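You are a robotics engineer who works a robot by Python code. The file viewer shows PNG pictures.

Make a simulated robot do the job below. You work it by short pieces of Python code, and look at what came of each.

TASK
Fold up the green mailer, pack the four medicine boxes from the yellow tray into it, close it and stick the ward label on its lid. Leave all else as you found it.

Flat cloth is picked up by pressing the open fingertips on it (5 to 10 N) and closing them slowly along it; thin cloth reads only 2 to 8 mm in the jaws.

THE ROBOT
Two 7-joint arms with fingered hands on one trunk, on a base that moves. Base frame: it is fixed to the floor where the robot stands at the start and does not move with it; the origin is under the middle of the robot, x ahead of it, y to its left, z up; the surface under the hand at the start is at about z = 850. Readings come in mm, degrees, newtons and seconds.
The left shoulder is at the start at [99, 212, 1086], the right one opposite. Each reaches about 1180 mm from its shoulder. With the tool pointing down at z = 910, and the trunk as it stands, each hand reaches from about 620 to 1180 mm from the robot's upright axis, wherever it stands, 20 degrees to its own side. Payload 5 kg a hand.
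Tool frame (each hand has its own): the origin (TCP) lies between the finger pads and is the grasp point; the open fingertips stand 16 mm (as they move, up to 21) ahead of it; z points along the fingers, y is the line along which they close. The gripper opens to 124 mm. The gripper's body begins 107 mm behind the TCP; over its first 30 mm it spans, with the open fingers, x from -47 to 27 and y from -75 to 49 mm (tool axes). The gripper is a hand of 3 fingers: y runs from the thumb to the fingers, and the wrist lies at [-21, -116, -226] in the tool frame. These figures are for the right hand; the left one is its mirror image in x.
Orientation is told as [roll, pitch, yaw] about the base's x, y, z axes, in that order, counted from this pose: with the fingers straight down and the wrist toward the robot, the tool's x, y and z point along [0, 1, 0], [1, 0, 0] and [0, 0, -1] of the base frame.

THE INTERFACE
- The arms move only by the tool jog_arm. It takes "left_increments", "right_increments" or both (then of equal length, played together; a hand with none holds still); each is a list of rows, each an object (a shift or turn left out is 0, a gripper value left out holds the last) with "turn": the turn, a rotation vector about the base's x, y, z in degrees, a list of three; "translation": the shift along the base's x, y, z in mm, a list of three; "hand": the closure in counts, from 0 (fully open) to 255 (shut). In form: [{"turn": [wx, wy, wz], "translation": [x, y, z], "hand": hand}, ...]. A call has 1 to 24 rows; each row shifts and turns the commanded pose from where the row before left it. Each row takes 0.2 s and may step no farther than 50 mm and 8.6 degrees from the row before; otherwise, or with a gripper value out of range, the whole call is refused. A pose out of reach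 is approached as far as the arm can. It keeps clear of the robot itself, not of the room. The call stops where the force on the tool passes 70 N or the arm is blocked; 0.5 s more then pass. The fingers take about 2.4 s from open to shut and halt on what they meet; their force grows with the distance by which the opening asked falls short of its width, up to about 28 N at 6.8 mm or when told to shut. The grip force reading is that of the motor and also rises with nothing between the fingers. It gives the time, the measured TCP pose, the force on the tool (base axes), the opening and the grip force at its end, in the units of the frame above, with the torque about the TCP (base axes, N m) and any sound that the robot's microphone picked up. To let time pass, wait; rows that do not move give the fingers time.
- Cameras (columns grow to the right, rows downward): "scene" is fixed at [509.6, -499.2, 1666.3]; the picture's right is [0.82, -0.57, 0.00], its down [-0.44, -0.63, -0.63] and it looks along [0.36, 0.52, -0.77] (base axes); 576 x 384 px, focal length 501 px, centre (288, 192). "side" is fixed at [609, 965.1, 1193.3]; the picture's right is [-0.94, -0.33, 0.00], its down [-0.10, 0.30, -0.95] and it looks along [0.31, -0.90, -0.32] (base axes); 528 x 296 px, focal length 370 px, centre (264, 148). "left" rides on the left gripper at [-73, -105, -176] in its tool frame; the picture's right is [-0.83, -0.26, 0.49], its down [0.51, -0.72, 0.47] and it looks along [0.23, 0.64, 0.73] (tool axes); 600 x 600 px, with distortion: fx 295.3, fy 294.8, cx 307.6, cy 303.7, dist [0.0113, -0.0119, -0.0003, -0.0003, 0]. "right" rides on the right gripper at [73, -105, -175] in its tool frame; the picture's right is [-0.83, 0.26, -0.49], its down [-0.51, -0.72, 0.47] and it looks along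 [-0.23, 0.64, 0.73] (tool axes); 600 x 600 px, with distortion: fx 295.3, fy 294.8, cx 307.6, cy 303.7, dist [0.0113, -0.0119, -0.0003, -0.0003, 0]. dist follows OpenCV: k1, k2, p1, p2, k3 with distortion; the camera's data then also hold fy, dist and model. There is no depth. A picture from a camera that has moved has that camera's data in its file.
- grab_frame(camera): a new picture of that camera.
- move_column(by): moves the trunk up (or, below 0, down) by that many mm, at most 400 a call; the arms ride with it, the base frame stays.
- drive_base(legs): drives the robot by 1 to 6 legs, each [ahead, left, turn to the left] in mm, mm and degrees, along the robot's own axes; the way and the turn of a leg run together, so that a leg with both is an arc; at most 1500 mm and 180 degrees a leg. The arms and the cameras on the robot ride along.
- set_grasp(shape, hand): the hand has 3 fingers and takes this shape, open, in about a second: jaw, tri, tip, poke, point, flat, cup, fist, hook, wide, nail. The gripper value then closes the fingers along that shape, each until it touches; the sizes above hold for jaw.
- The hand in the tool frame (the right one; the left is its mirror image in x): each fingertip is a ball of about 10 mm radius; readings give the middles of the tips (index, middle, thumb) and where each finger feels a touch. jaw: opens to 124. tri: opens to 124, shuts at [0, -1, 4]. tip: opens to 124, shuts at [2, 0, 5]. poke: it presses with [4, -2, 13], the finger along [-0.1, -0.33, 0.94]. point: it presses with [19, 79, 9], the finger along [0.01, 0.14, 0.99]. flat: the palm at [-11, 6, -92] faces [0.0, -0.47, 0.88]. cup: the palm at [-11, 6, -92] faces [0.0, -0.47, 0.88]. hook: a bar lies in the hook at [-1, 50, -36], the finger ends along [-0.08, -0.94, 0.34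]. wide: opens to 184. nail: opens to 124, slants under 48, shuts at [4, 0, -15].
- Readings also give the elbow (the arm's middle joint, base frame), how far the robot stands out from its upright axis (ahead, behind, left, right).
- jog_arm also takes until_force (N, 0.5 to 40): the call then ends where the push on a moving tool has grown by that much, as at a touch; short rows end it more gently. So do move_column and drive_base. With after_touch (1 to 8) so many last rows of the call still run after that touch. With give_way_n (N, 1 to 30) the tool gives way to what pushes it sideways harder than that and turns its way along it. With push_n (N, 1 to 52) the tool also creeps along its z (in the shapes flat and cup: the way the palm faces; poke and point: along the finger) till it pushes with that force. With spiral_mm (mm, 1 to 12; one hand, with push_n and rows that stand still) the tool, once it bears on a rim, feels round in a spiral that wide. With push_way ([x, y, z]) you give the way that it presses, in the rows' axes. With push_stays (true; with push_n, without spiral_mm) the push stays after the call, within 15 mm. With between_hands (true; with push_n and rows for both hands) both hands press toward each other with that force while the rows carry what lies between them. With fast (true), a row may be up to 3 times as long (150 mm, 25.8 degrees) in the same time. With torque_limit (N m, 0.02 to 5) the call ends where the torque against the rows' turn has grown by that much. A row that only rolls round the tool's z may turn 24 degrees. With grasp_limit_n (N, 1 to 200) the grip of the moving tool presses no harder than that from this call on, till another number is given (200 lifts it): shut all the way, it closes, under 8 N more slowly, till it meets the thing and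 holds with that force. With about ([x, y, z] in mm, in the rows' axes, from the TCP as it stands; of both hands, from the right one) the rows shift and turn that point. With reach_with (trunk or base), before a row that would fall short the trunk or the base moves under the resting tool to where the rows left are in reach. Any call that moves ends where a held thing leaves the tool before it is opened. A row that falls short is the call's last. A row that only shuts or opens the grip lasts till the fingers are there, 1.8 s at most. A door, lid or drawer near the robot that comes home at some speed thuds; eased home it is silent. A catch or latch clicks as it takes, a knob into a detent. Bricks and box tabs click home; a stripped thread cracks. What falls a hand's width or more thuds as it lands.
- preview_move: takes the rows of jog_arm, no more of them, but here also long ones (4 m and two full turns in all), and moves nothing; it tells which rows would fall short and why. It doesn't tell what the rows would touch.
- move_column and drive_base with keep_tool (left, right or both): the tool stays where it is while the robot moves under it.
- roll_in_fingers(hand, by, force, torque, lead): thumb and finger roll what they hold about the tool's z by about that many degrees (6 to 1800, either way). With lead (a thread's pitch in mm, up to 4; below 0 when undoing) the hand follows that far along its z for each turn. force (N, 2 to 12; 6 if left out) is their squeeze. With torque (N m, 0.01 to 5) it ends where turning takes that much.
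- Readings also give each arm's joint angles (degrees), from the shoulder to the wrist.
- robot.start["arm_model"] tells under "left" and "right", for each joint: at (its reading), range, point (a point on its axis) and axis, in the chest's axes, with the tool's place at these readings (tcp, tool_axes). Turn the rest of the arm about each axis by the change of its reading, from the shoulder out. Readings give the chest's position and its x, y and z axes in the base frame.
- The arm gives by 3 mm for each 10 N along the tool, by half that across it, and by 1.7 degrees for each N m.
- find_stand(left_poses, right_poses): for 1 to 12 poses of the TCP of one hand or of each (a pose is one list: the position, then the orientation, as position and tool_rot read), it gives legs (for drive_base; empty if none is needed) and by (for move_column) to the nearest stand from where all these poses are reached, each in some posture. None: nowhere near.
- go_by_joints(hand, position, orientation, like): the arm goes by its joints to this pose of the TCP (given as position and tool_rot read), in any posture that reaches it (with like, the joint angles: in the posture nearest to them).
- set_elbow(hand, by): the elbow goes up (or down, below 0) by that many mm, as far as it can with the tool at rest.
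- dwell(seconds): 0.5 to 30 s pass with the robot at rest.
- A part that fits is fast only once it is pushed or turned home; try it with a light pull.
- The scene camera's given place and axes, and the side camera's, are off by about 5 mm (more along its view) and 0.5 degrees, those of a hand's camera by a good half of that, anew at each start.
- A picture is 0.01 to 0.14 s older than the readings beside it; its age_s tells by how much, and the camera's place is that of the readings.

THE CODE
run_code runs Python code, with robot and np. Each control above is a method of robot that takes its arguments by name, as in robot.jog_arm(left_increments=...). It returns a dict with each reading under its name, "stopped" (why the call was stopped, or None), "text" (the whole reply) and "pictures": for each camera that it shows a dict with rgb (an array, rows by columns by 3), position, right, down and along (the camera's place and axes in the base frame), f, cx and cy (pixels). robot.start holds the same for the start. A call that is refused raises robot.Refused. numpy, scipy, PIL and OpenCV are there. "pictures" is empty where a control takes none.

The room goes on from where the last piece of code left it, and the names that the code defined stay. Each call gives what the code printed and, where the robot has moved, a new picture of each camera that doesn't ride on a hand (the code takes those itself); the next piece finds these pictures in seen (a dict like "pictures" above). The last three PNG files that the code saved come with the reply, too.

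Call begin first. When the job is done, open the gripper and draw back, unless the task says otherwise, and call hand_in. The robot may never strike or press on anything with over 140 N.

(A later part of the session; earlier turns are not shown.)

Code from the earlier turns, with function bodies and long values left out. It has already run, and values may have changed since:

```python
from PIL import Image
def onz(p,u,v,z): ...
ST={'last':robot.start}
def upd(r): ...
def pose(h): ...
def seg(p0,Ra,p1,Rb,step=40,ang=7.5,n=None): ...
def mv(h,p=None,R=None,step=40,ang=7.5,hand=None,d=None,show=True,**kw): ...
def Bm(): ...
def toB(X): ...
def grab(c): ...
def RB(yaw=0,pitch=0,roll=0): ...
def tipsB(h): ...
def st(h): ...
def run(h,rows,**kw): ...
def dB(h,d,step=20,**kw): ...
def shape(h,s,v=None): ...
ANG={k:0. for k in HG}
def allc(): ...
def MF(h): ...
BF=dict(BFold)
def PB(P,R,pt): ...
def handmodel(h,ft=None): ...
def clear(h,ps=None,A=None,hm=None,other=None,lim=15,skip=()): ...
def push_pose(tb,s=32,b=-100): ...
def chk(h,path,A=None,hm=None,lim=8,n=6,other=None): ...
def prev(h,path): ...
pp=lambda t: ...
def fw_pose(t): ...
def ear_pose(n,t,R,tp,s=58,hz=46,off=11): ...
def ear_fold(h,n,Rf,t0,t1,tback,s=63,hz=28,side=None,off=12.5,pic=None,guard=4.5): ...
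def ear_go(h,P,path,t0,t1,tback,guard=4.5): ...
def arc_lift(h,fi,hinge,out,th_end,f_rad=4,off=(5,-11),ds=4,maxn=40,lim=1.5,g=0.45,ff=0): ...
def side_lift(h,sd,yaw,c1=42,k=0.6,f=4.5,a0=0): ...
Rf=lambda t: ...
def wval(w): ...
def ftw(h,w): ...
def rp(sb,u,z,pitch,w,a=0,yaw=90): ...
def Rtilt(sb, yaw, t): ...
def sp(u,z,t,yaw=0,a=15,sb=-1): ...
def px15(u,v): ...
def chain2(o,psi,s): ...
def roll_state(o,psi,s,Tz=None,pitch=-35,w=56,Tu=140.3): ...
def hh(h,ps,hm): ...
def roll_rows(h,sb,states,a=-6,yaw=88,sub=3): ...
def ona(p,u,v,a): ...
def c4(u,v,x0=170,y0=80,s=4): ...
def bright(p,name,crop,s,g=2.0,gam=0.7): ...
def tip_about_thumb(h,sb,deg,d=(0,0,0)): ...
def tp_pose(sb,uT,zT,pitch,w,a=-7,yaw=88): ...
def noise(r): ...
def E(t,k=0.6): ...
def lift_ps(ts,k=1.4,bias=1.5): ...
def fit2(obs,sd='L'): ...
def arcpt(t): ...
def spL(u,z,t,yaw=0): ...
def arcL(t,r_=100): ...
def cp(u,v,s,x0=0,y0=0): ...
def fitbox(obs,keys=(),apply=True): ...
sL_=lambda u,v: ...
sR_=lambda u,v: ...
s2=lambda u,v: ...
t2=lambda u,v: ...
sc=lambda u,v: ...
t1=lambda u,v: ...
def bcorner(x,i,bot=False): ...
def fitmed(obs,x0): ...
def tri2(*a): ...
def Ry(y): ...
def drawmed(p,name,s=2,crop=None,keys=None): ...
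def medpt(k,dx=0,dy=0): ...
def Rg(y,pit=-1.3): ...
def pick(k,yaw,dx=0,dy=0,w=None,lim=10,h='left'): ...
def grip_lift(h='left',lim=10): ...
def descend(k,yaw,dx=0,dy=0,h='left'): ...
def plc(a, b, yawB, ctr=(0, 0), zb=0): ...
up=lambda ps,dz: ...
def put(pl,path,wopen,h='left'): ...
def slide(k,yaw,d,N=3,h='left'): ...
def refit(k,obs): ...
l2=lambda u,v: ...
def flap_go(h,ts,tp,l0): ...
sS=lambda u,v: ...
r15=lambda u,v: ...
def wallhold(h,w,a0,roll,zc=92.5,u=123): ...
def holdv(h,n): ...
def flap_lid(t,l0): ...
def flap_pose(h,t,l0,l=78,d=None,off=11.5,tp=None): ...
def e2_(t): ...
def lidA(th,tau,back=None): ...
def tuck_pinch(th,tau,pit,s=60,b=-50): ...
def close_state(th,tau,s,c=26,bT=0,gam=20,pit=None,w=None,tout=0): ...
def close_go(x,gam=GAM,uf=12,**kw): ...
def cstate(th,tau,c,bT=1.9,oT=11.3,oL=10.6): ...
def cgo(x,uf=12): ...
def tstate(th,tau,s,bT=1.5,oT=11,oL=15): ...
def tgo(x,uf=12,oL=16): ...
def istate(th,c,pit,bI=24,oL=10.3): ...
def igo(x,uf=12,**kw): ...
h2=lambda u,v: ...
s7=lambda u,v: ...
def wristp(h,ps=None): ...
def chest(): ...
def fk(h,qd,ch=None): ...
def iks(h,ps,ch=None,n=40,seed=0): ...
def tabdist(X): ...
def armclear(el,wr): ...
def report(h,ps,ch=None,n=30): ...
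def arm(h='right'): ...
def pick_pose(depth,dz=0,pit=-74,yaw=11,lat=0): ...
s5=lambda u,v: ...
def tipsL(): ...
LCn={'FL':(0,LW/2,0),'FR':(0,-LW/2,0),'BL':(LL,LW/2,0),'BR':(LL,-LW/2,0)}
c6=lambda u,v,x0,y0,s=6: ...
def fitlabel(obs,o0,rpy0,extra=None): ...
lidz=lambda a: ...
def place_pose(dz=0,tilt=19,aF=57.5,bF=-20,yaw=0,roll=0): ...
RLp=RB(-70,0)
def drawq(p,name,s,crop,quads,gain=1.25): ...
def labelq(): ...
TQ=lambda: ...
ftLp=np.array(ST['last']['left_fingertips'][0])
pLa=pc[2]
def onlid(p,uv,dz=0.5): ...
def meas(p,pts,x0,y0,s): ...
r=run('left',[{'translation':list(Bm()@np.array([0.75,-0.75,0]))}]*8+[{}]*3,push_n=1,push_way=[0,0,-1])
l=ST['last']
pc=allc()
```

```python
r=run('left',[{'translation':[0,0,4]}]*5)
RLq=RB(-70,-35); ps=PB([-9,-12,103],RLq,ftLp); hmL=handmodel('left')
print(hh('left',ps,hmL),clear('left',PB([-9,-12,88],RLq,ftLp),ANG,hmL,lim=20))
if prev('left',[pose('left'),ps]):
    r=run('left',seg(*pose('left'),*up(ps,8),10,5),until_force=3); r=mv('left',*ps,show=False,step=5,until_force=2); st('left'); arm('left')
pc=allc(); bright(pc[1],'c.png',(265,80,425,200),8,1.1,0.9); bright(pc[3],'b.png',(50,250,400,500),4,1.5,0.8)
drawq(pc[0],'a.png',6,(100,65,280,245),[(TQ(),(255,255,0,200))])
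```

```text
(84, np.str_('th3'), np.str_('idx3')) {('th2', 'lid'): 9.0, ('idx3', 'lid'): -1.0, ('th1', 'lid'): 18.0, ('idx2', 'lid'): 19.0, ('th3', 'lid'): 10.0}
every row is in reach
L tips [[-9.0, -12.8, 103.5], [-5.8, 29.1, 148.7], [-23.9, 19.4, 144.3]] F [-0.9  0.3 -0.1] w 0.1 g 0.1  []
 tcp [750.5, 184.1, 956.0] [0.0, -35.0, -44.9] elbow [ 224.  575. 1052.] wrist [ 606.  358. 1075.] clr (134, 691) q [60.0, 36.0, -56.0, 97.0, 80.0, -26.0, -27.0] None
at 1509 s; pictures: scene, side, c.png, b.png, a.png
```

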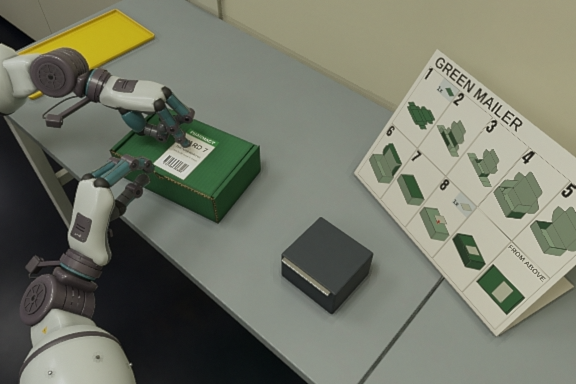

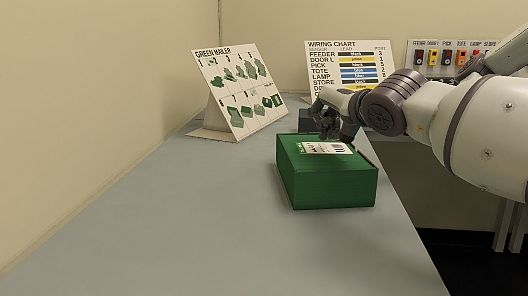

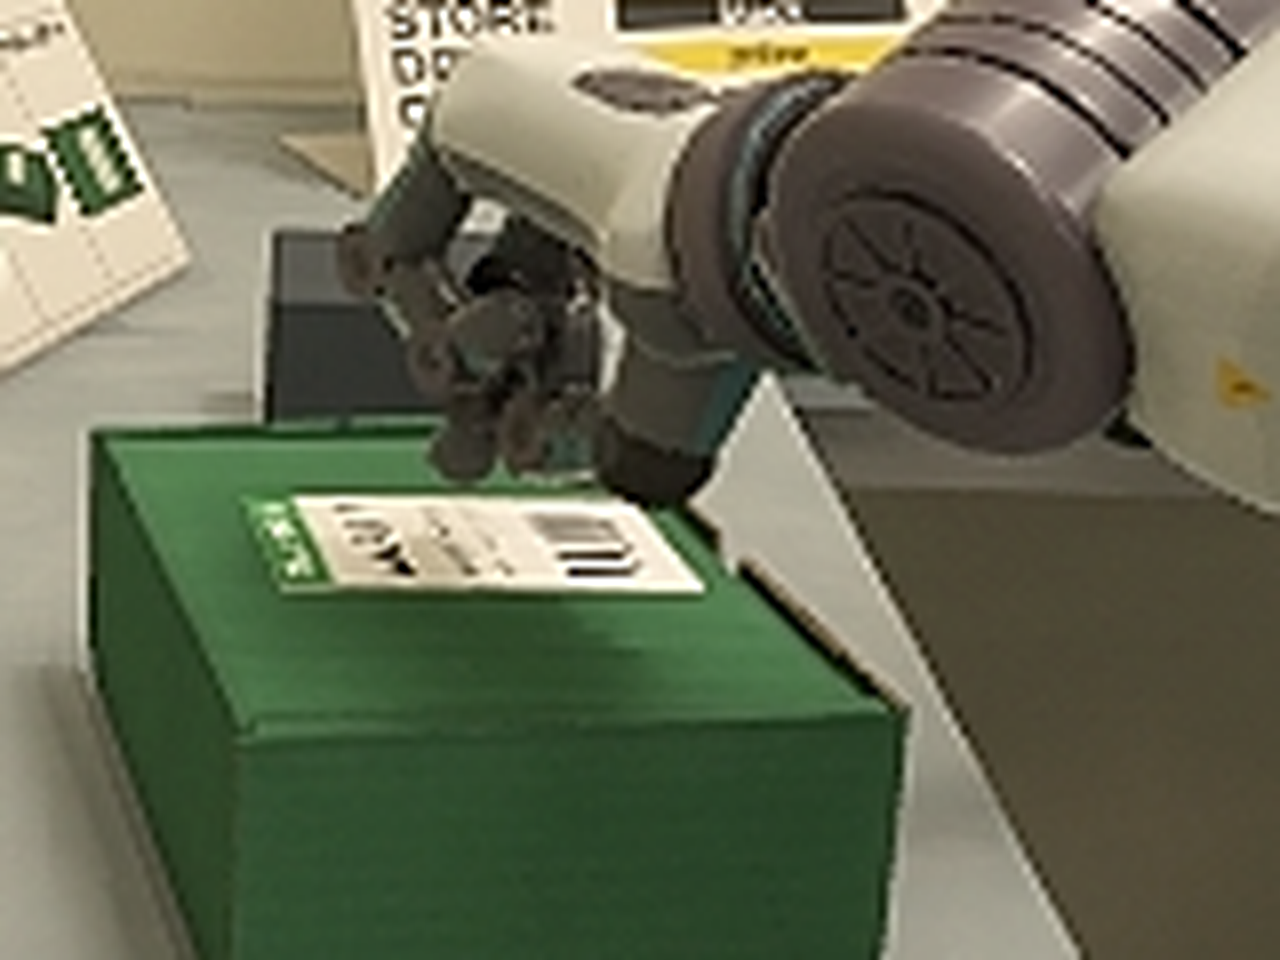

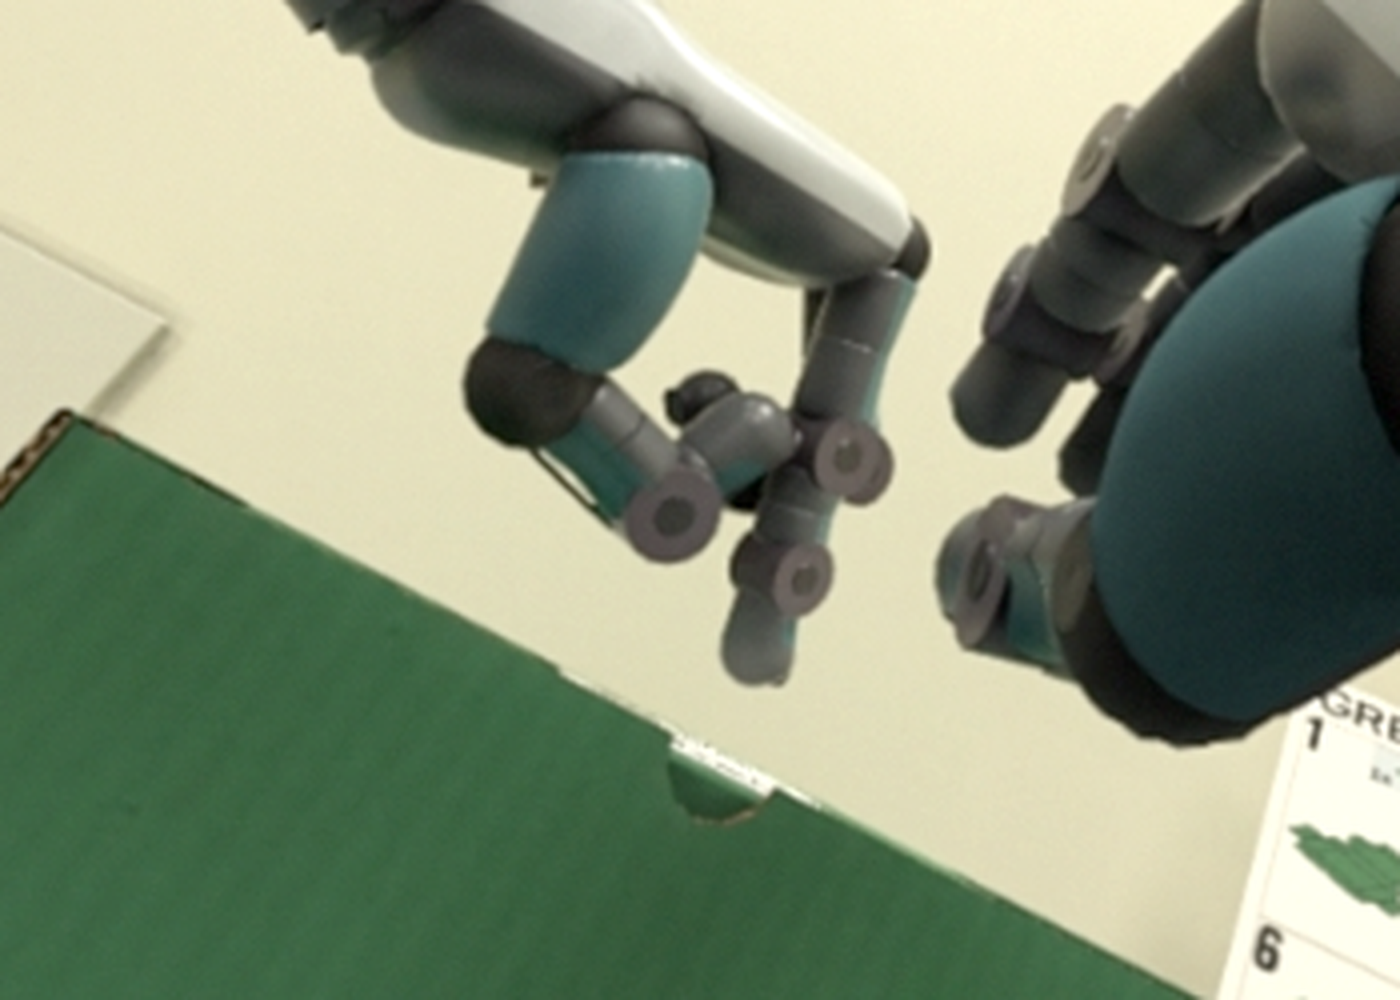

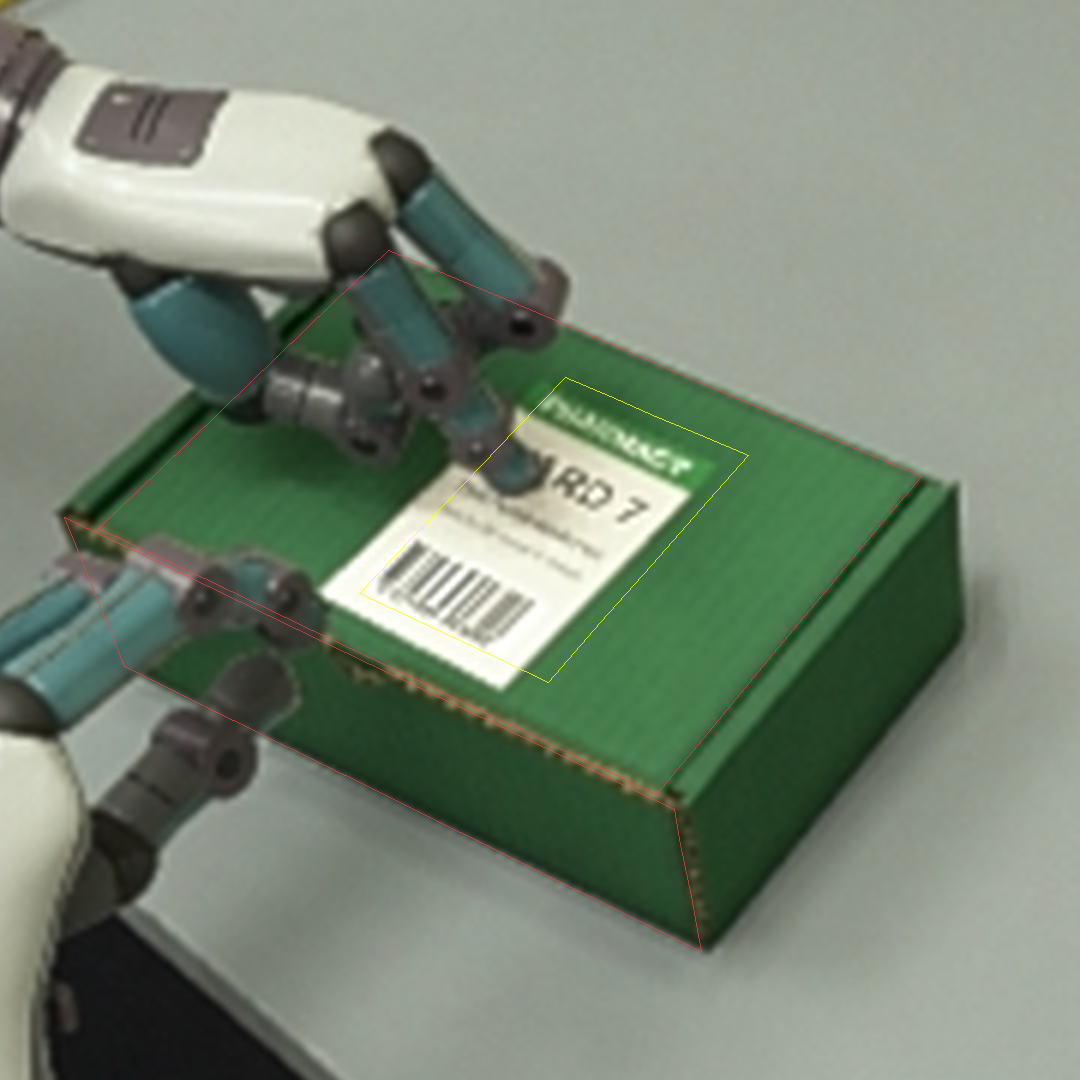

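```python
RLq=RB(-70,-41)
r=mv('left',*PB([-9,-12,92],RLq,ftLp),show=False,step=4,ang=2,until_force=2); st('left')
for k in range(12):
    r=run('left',[{'translation':[0,0,-0.5]}]*2+[{}]*4,until_force=2); l=ST['last']; print(tipsB('left')[0],MF('left'),l.get('left_touch'),noise(r),r['stopped'])
    if r['stopped'] or MF('left')[2]>0.6 or l.get('left_touch'): break
r=run('left',[{'translation':list(Bm()@np.array([0.7,-0.7,0]))}]*10+[{}]*3,push_n=1,push_way=[0,0,-1]); l=ST['last']; print(tipsB('left')[0],MF('left'),l.get('left_touch'),noise(r),r['stopped'])
pc=allc()
drawq(pc[2],'a.png',4,(200,250,540,590),[(TQ(),(255,255,0,200))])
drawq(pc[0],'b.png',6,(100,85,280,245),[(TQ(),(255,255,0,200))])
```

```text
L tips [[-8.0, -10.4, 93.6], [-6.5, 36.0, 134.3], [-24.4, 25.8, 130.3]] F [ 0.6 -1.1 -0.2] w 0.1 g 0.1  []
[ -8.3 -12.5  92.9] [ 0.07 -0.2   0.09] None [] None
[ -8.1 -10.6  90.4] [ 0.1  -0.19  0.22] None [] None
[ -7.1 -11.   90.3] [-0.17  0.   -0.22] None [] None
[ -8.3 -11.7  89.5] [ 0.38  0.02 -0.45] None [] None
[ -8.5 -11.6  88.5] [ 0.05 -0.1   0.47] [[-4.2, -5.4, 10.7], None, None] [] None
[ -0.1 -17.7  86.7] [-0.1   0.06  1.04] [[-3.5, -5.1, 9.9], None, None] [] None
at 1520 s; pictures: scene, side, a.png, b.png
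```

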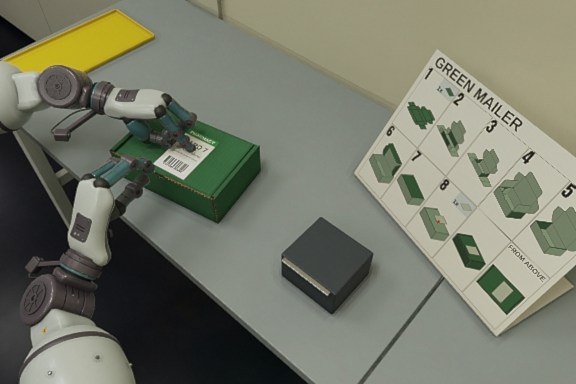

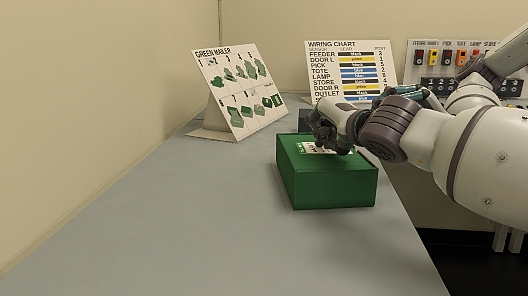

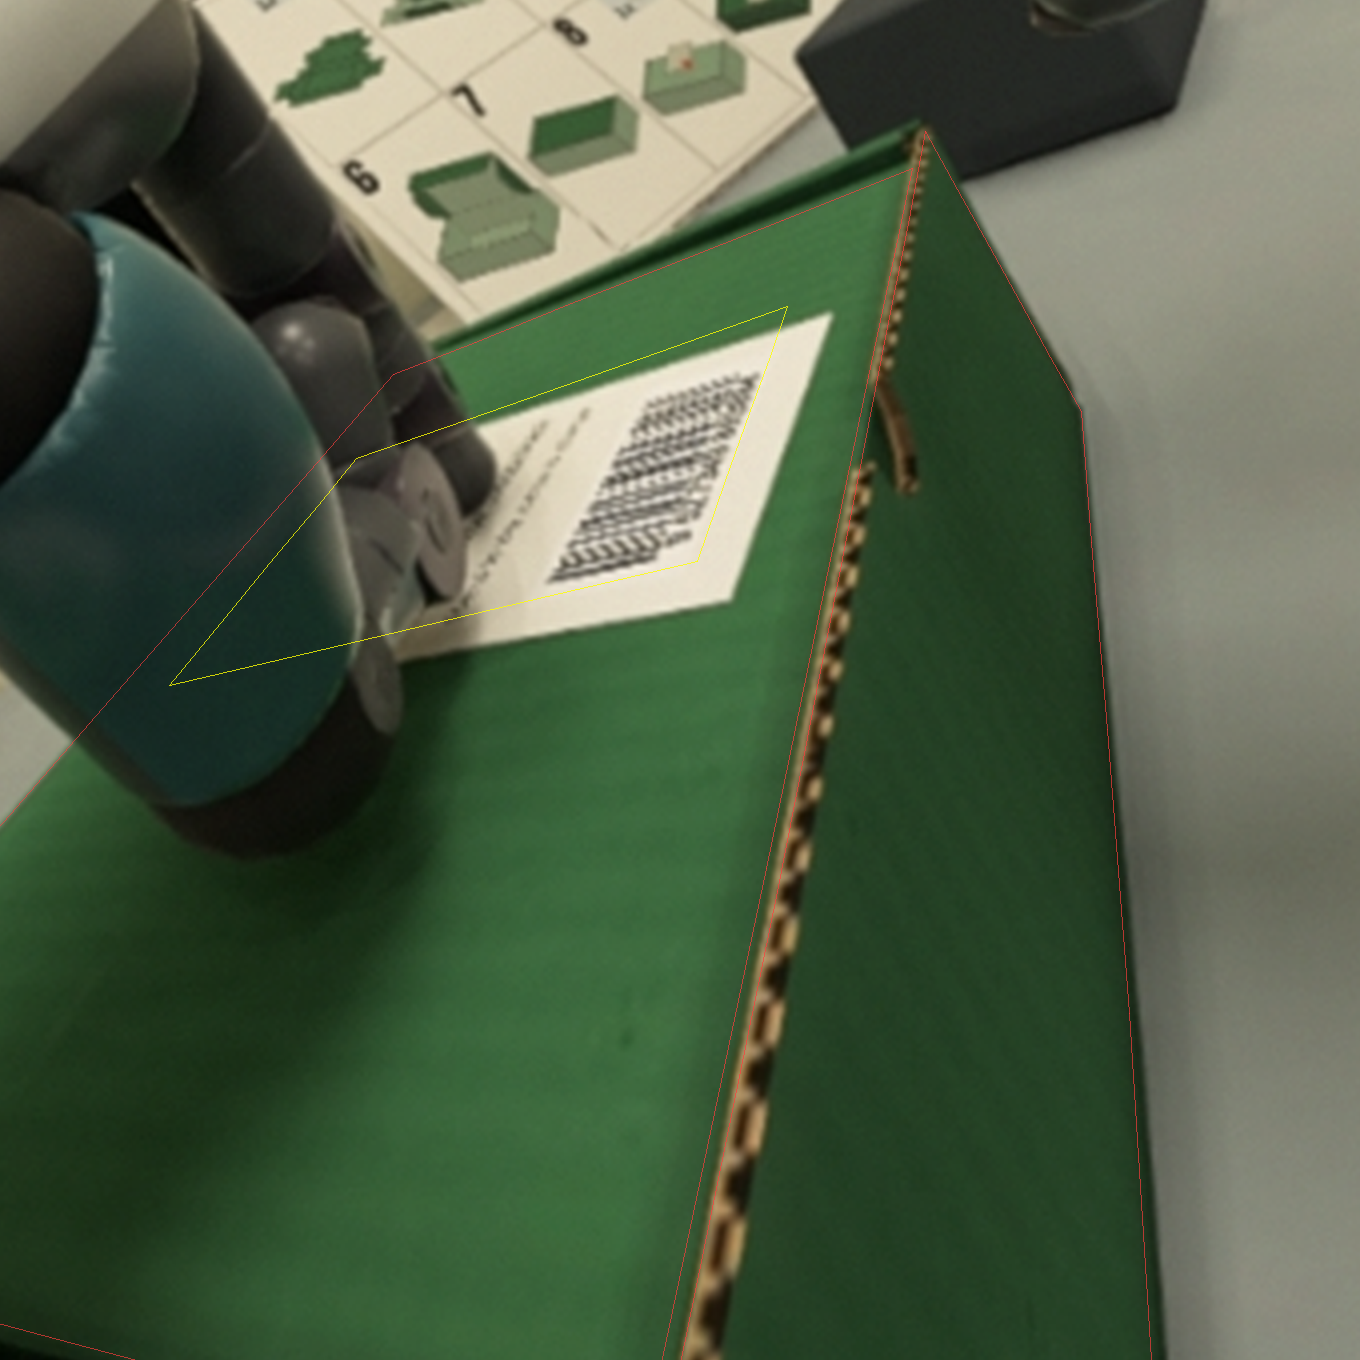

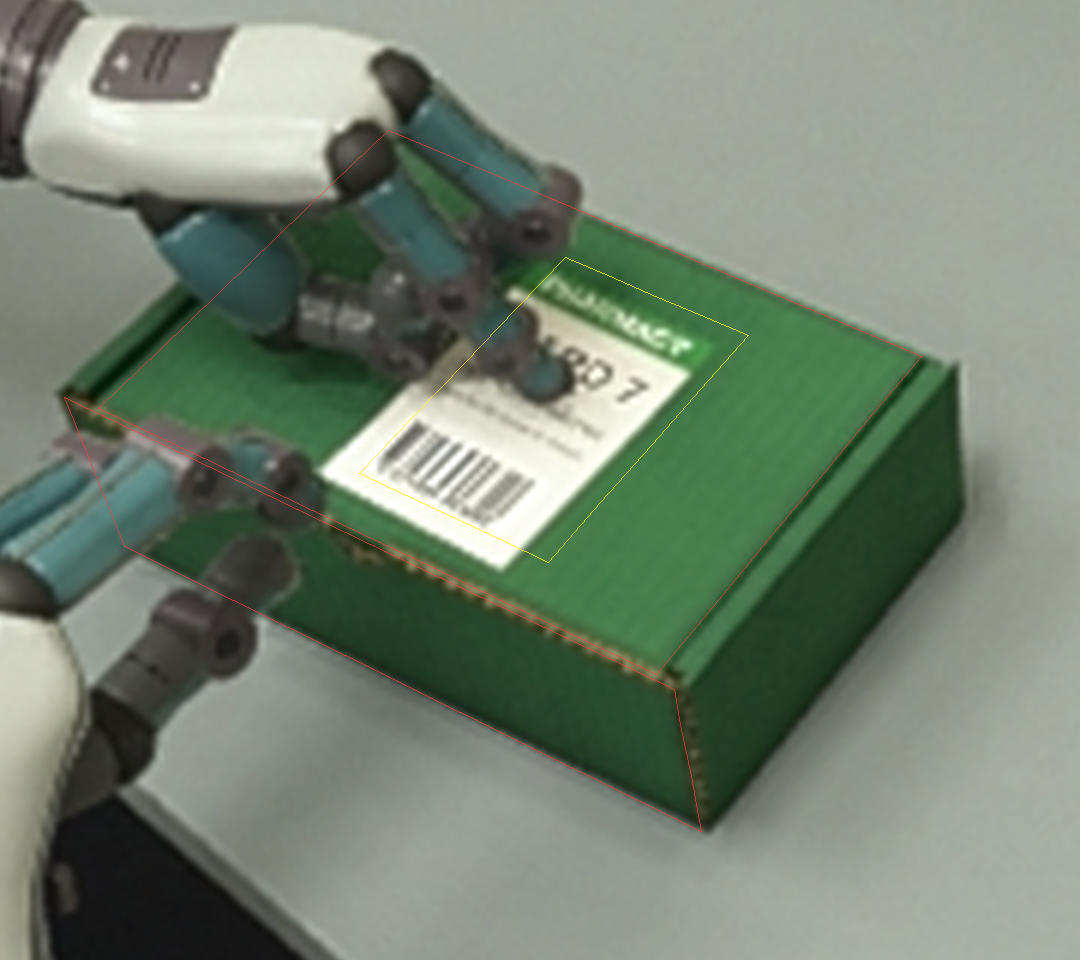

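```python
r=run('left',[{'translation':[0,0,4]}]*5)
RLn=RB(-78,-6)
ps=PB([-8,40,94],RLn,ftLp)
if prev('left',[pose('left'),up(ps,12),ps]):
    mv('left',*up(ps,12),show=False,step=12,ang=5); mv('left',*ps,show=False,step=4,until_force=2); st('left')
    for k in range(12):
        r=run('left',[{'translation':[0,0,-0.5]}]*2+[{}]*4,until_force=2); l=ST['last']
        if r['stopped'] or MF('left')[2]>0.6 or l.get('left_touch'): break
    print(tipsB('left')[0],MF('left'),l.get('left_touch'))
    for k in range(4):
        r=run('left',[{'translation':list(Bm()@np.array([0,-0.9,0]))}]*4+[{}]*3,push_n=1.2,push_way=[0,0,-1]); l=ST['last']; print(tipsB('left')[0],MF('left'),l.get('left_touch'),noise(r),r['stopped'])
        if abs(MF('left')[1])>1.8: break
pc=allc()
drawq(pc[2],'a.png',4,(200,200,540,540),[(TQ(),(255,255,0,200))])
drawq(pc[0],'b.png',6,(100,85,280,245),[(TQ(),(255,255,0,200))])
```

```text
every row is in reach
L tips [[-8.6, 38.5, 94.2], [6.0, 54.2, 152.7], [-13.8, 49.5, 147.4]] F [ 0.3  0.2 -0.8] w 0.1 g 0.1  []
[-9.9 40.  90.4] [0.22 0.24 1.43] None
[-8.6 36.1 90.3] [-0.23  0.53  0.98] [[-8.7, 6.2, 14.9], None, None] [] None
[-8.  32.9 90.7] [0.04 0.67 1.31] [[-7.8, 5.9, 15.6], None, None] [] None
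[-9.8 28.8 88.2] [0.21 0.86 0.83] [[-7.9, 6.7, 13.7], None, None] [] None
[-8.2 24.3 88.9] [-0.39  0.57  1.34] [[-7.6, 5.1, 14.4], None, None] [] None
at 1540 s; pictures: scene, side, a.png, b.png
```

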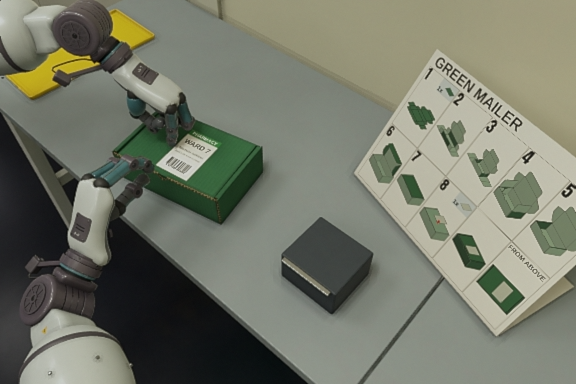

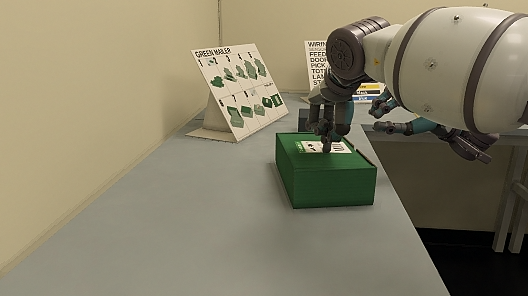

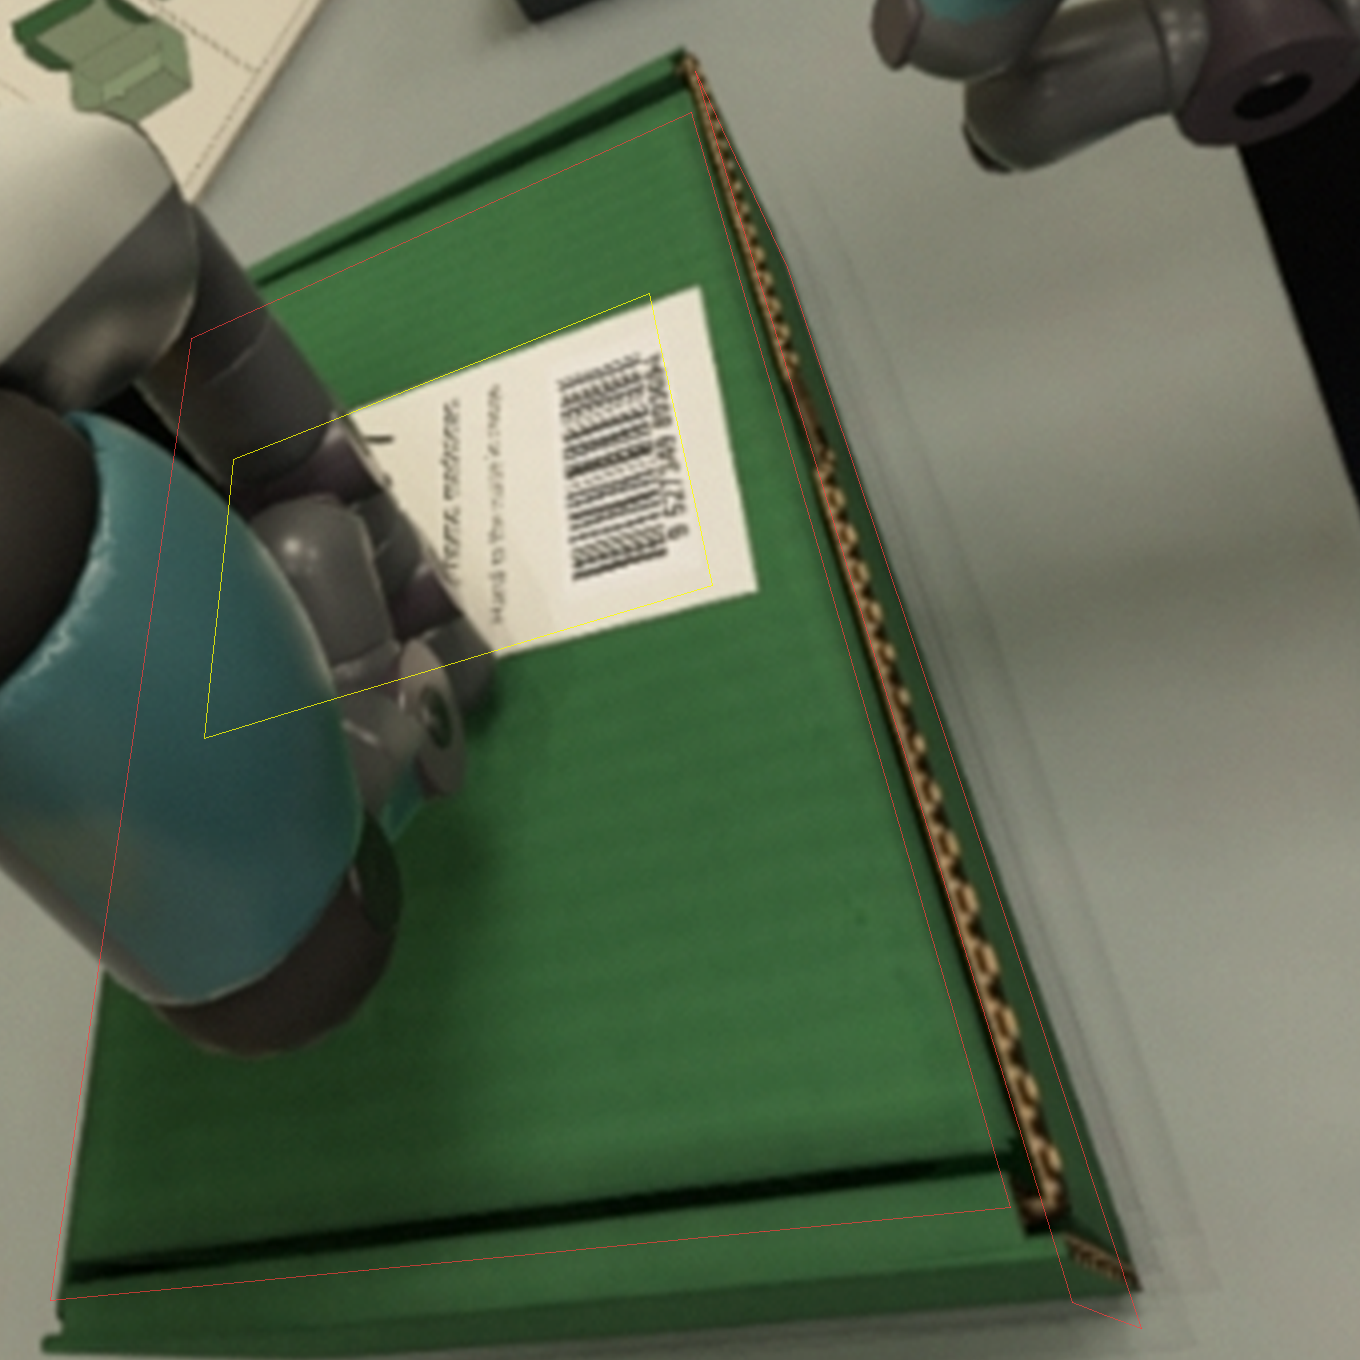

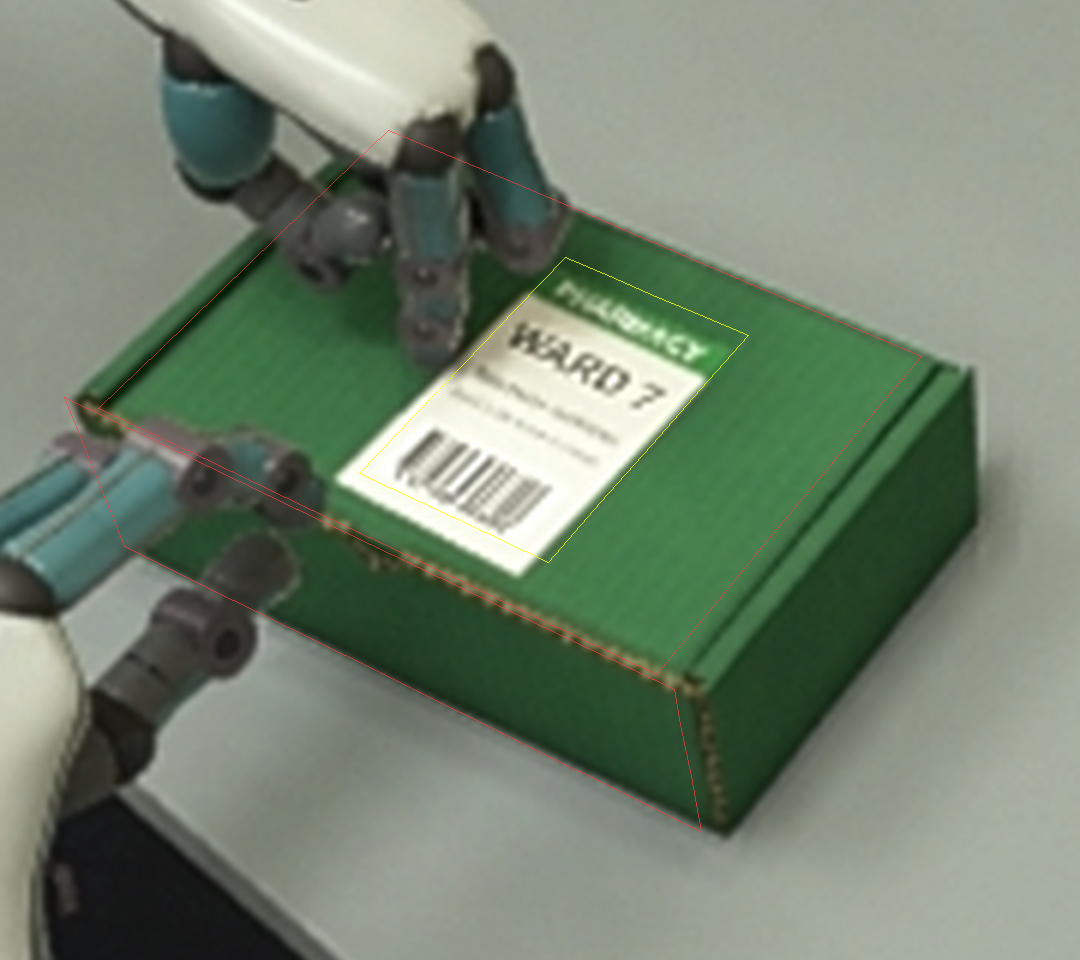

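```python
r=run('left',[{'translation':list(Bm()@np.array([0,1,1.0]))}]*2+[{'translation':[0,0,4]}]*3)
BF['o']=BF['o']+Bm()@np.array([0,-7.0,0])
RLr=RB(-70,-22)
spots=[(-8.7+da+0.0,-11.7+db-0.04*da) for da,db in ((0,0),(40,0),(40,24),(0,24),(-42,24),(-42,0),(-42,-24),(0,-24),(40,-24))]
for a_,b_ in spots:
    z0=lidz(a_)+11
    ps=PB([a_,b_,z0+9],RLr,ftLp); g=hh('left',up(ps,-9),handmodel('left'))
    if g[0]<20: print('near',g); break
    r=mv('left',*ps,show=False,step=15,ang=5,until_force=3)
    if r['stopped']: print('stop',r['stopped']); break
    r=run('left',[{'translation':[0,0,-1.2]}]*12,until_force=2.5)
    r=upd(robot.jog_arm(left_increments=[{}]*10,push_n=10,push_way=[0,0,-1])); l=ST['last']
    print((a_,round(b_,1)),tipsB('left')[0],MF('left'),l.get('left_touch'),noise(r),r['stopped'])
    r=run('left',[{'translation':[0,0,4]}]*4)
r=run('left',[{'translation':[0,0,20]}]*4)
pc=allc()
drawq(pc[0],'b.png',6,(100,85,280,245),[(TQ(),(255,255,0,200))]); bright(pc[2],'a.png',(200,250,600,600),3,1.2,0.9)
```

```text
(-8.7, -11.7) [ -7.1 -10.7  87. ] [0.33 1.44 9.47] [[-8.1, 4.3, 15.2], None, None] [] None
(31.3, -13.3) [ 32.3 -14.7  88. ] [0.52 0.9  9.65] [[-8.1, 4.9, 14.7], None, None] [] None
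(31.3, 10.7) [30.9 11.  87.4] [-0.04  0.7   8.93] [[-7.6, 2.8, 13.5], None, None] [] None
(-8.7, 12.3) [-8.  13.4 88.1] [-0.23  1.08  9.04] [[-7.9, 6.3, 15.0], None, None] [] None
(-50.7, 14.0) [-48.7  14.1  86. ] [-0.24  1.88  8.95] [[-7.5, 5.6, 15.4], None, None] [] None
(-50.7, -10.0) [-48.9 -11.3  86. ] [0.08 0.81 9.35] [[-8.6, 5.3, 14.8], None, None] [] None
(-50.7, -34.0) [-53.1 -33.1  86.7] [ 1.17 -1.04  8.83] [[-9.1, 0.9, 14.0], None, None] [] None
(-8.7, -35.7) [ -7.7 -34.3  88.1] [0.36 0.93 9.3 ] [[-7.5, 4.6, 14.5], None, None] [] None
(31.3, -37.3) [ 34.4 -38.   88. ] [-0.08  0.71  9.22] [[-7.0, 6.7, 15.3], None, None] [] None
at 1620 s; pictures: scene, side, b.png, a.png
```

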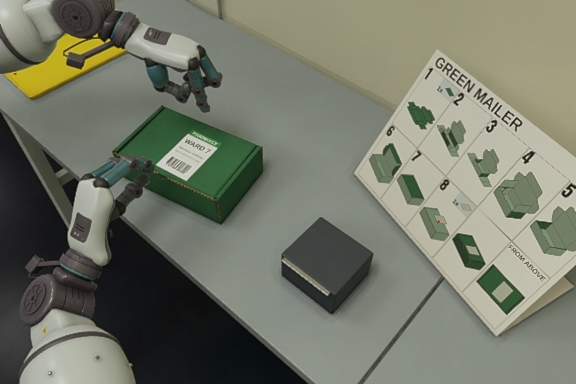

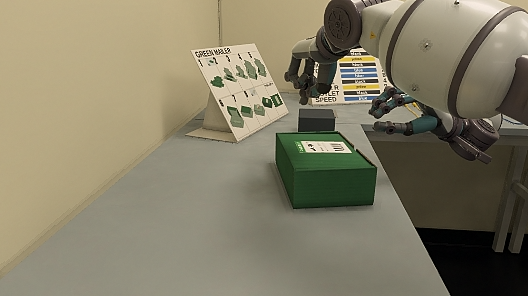

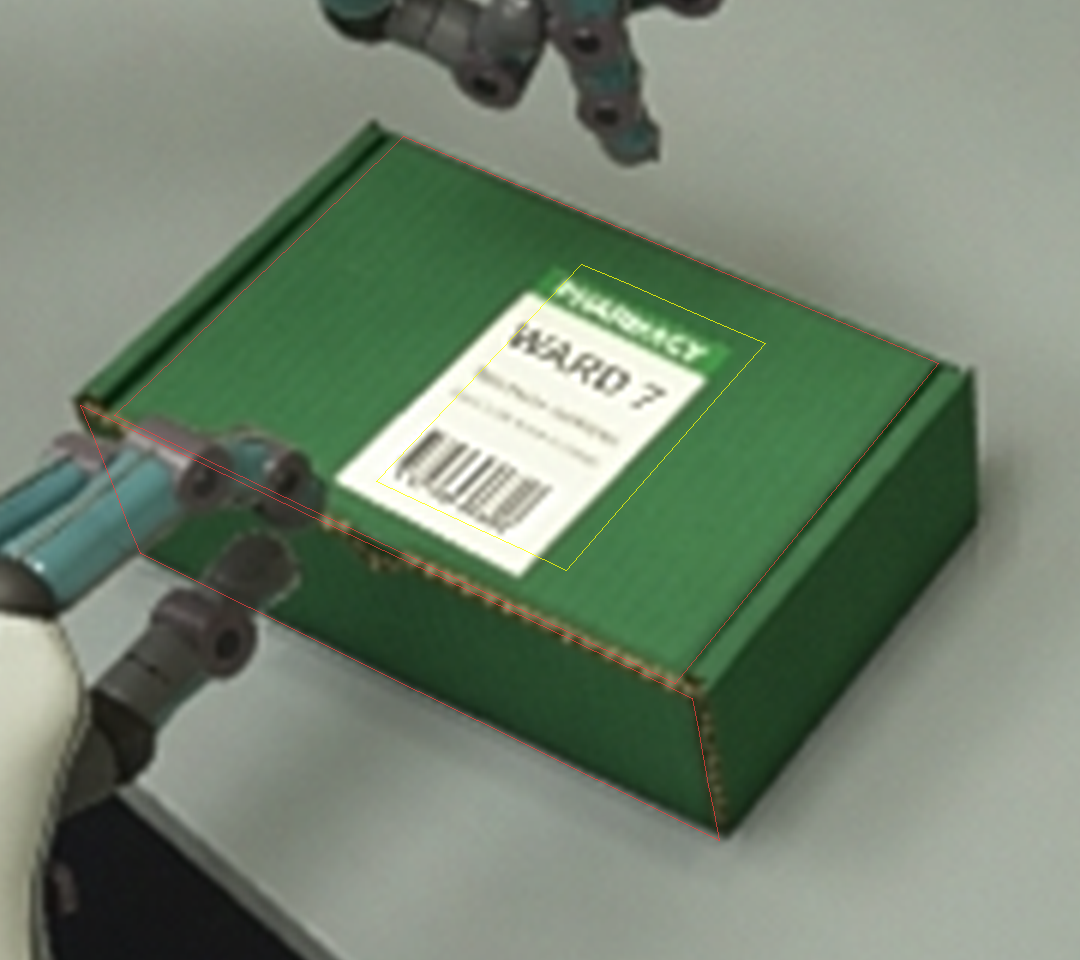

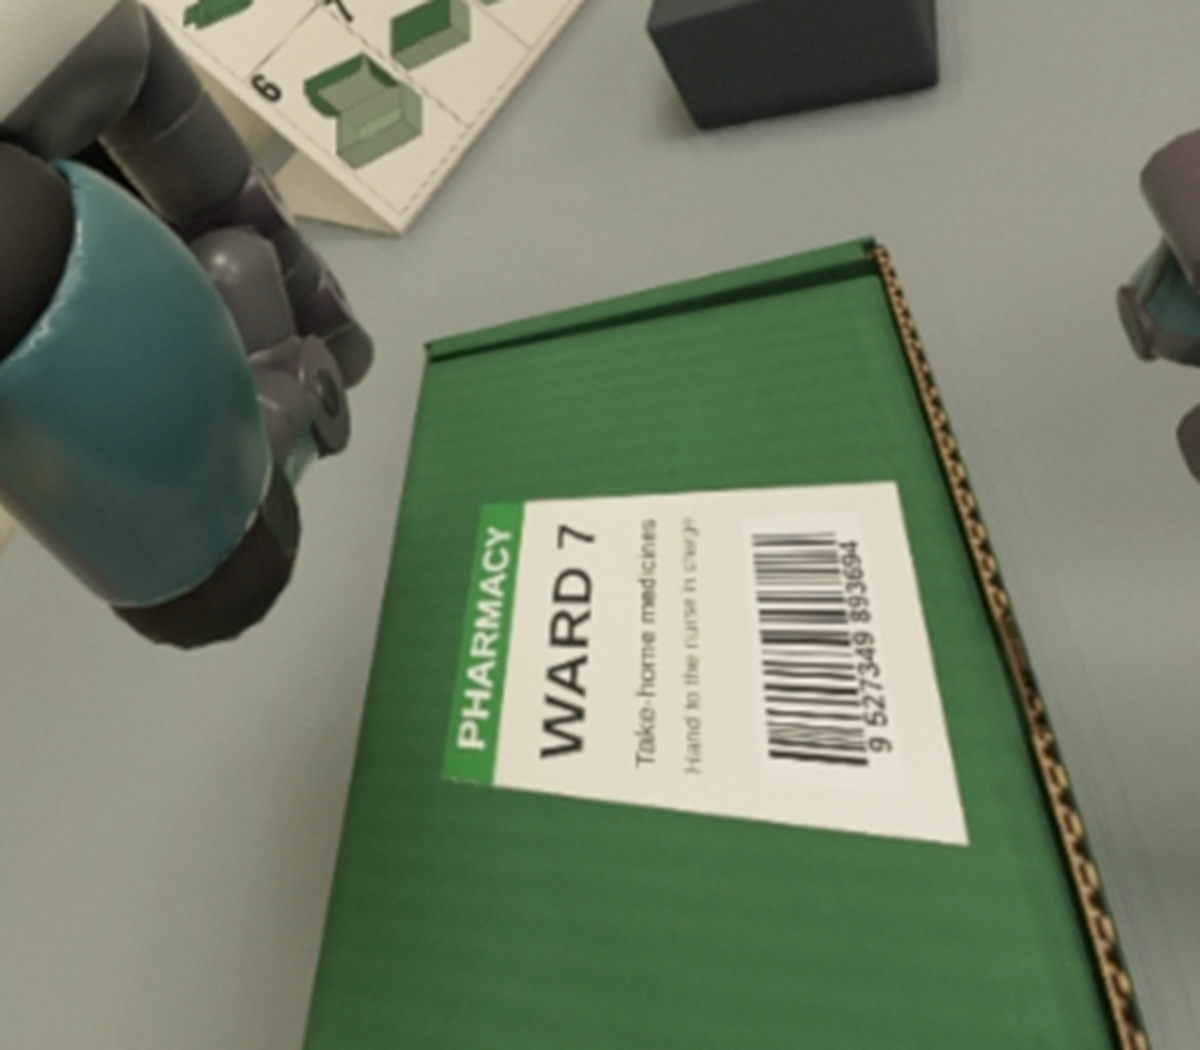

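```python
pR_=[pose('right'),up(pose('right'),110),(np.array([620,-120,1130.]),Rg(10,-65))]
pL_=[pose('left'),up(pose('left'),80),(np.array([660,430,1150.]),Rg(10,-15))]
if prev('left',pL_):
    for ps in pL_[1:]: mv('left',*ps,show=False,step=30,ang=6); arm('left')
if prev('right',pR_):
    for ps in pR_[1:]: mv('right',*ps,show=False,step=30,ang=6); arm('right')
shape('left','jaw',0); shape('right','jaw',0)
upd(robot.dwell(seconds=8)); l=ST['last']; print(l['left_width'],l['right_width'],l.get('left_touch'),l.get('right_touch'),MF('left'),MF('right'))
pc=allc()
s0=robot.start['pictures']
im=np.concatenate([np.array(s0['scene']['rgb']),np.array(pc[0]['rgb'])],0).astype(np.uint8); Image.fromarray(im).resize((im.shape[1]*2,im.shape[0]*2),Image.LANCZOS).save('a.png')
im=np.concatenate([np.array(s0['side']['rgb']),np.array(pc[1]['rgb'])],0).astype(np.uint8); Image.fromarray(im).resize((im.shape[1]*2,im.shape[0]*2),Image.LANCZOS).save('b.png')
bright(pc[2],'c.png',(0,0,600,600),2,1.15,0.9)
```

```text
every row is in reach
 tcp [801.2, 173.7, 1110.8] [0.1, -22.0, -45.0] elbow [ 327.  550. 1135.] wrist [ 680.  324. 1277.] clr (259, 737) q [77.0, 29.0, -54.0, 94.0, 72.0, -52.0, -9.0] None
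 tcp [661.2, 427.7, 1151.2] [-0.1, -14.9, 10.0] elbow [ 172.  672. 1170.] wrist [ 490.  419. 1340.] clr (347, 870) q [70.0, 52.0, -44.0, 121.0, 39.0, -80.0, 48.0] None
right hand would fall short: row 2 (row 2: joint 4 at its end (1 is at the shoulder); short by 37.0 mm and 3.0 degrees; no clear posture reaches the last pose from here; it does with the base 0.0 mm ahead and 100.0 to the left; it does with the tool turned by [6.0, 1.0, 14.0] degrees about the base axes; with reach_with the robot looks for a place from which the rows are in reach)
116.4 117.3 None None [ 0.03 -0.03  0.03] [-0.02 -0.1   0.  ]
at 1643 s; pictures: scene, side, a.png, b.png, c.png
```

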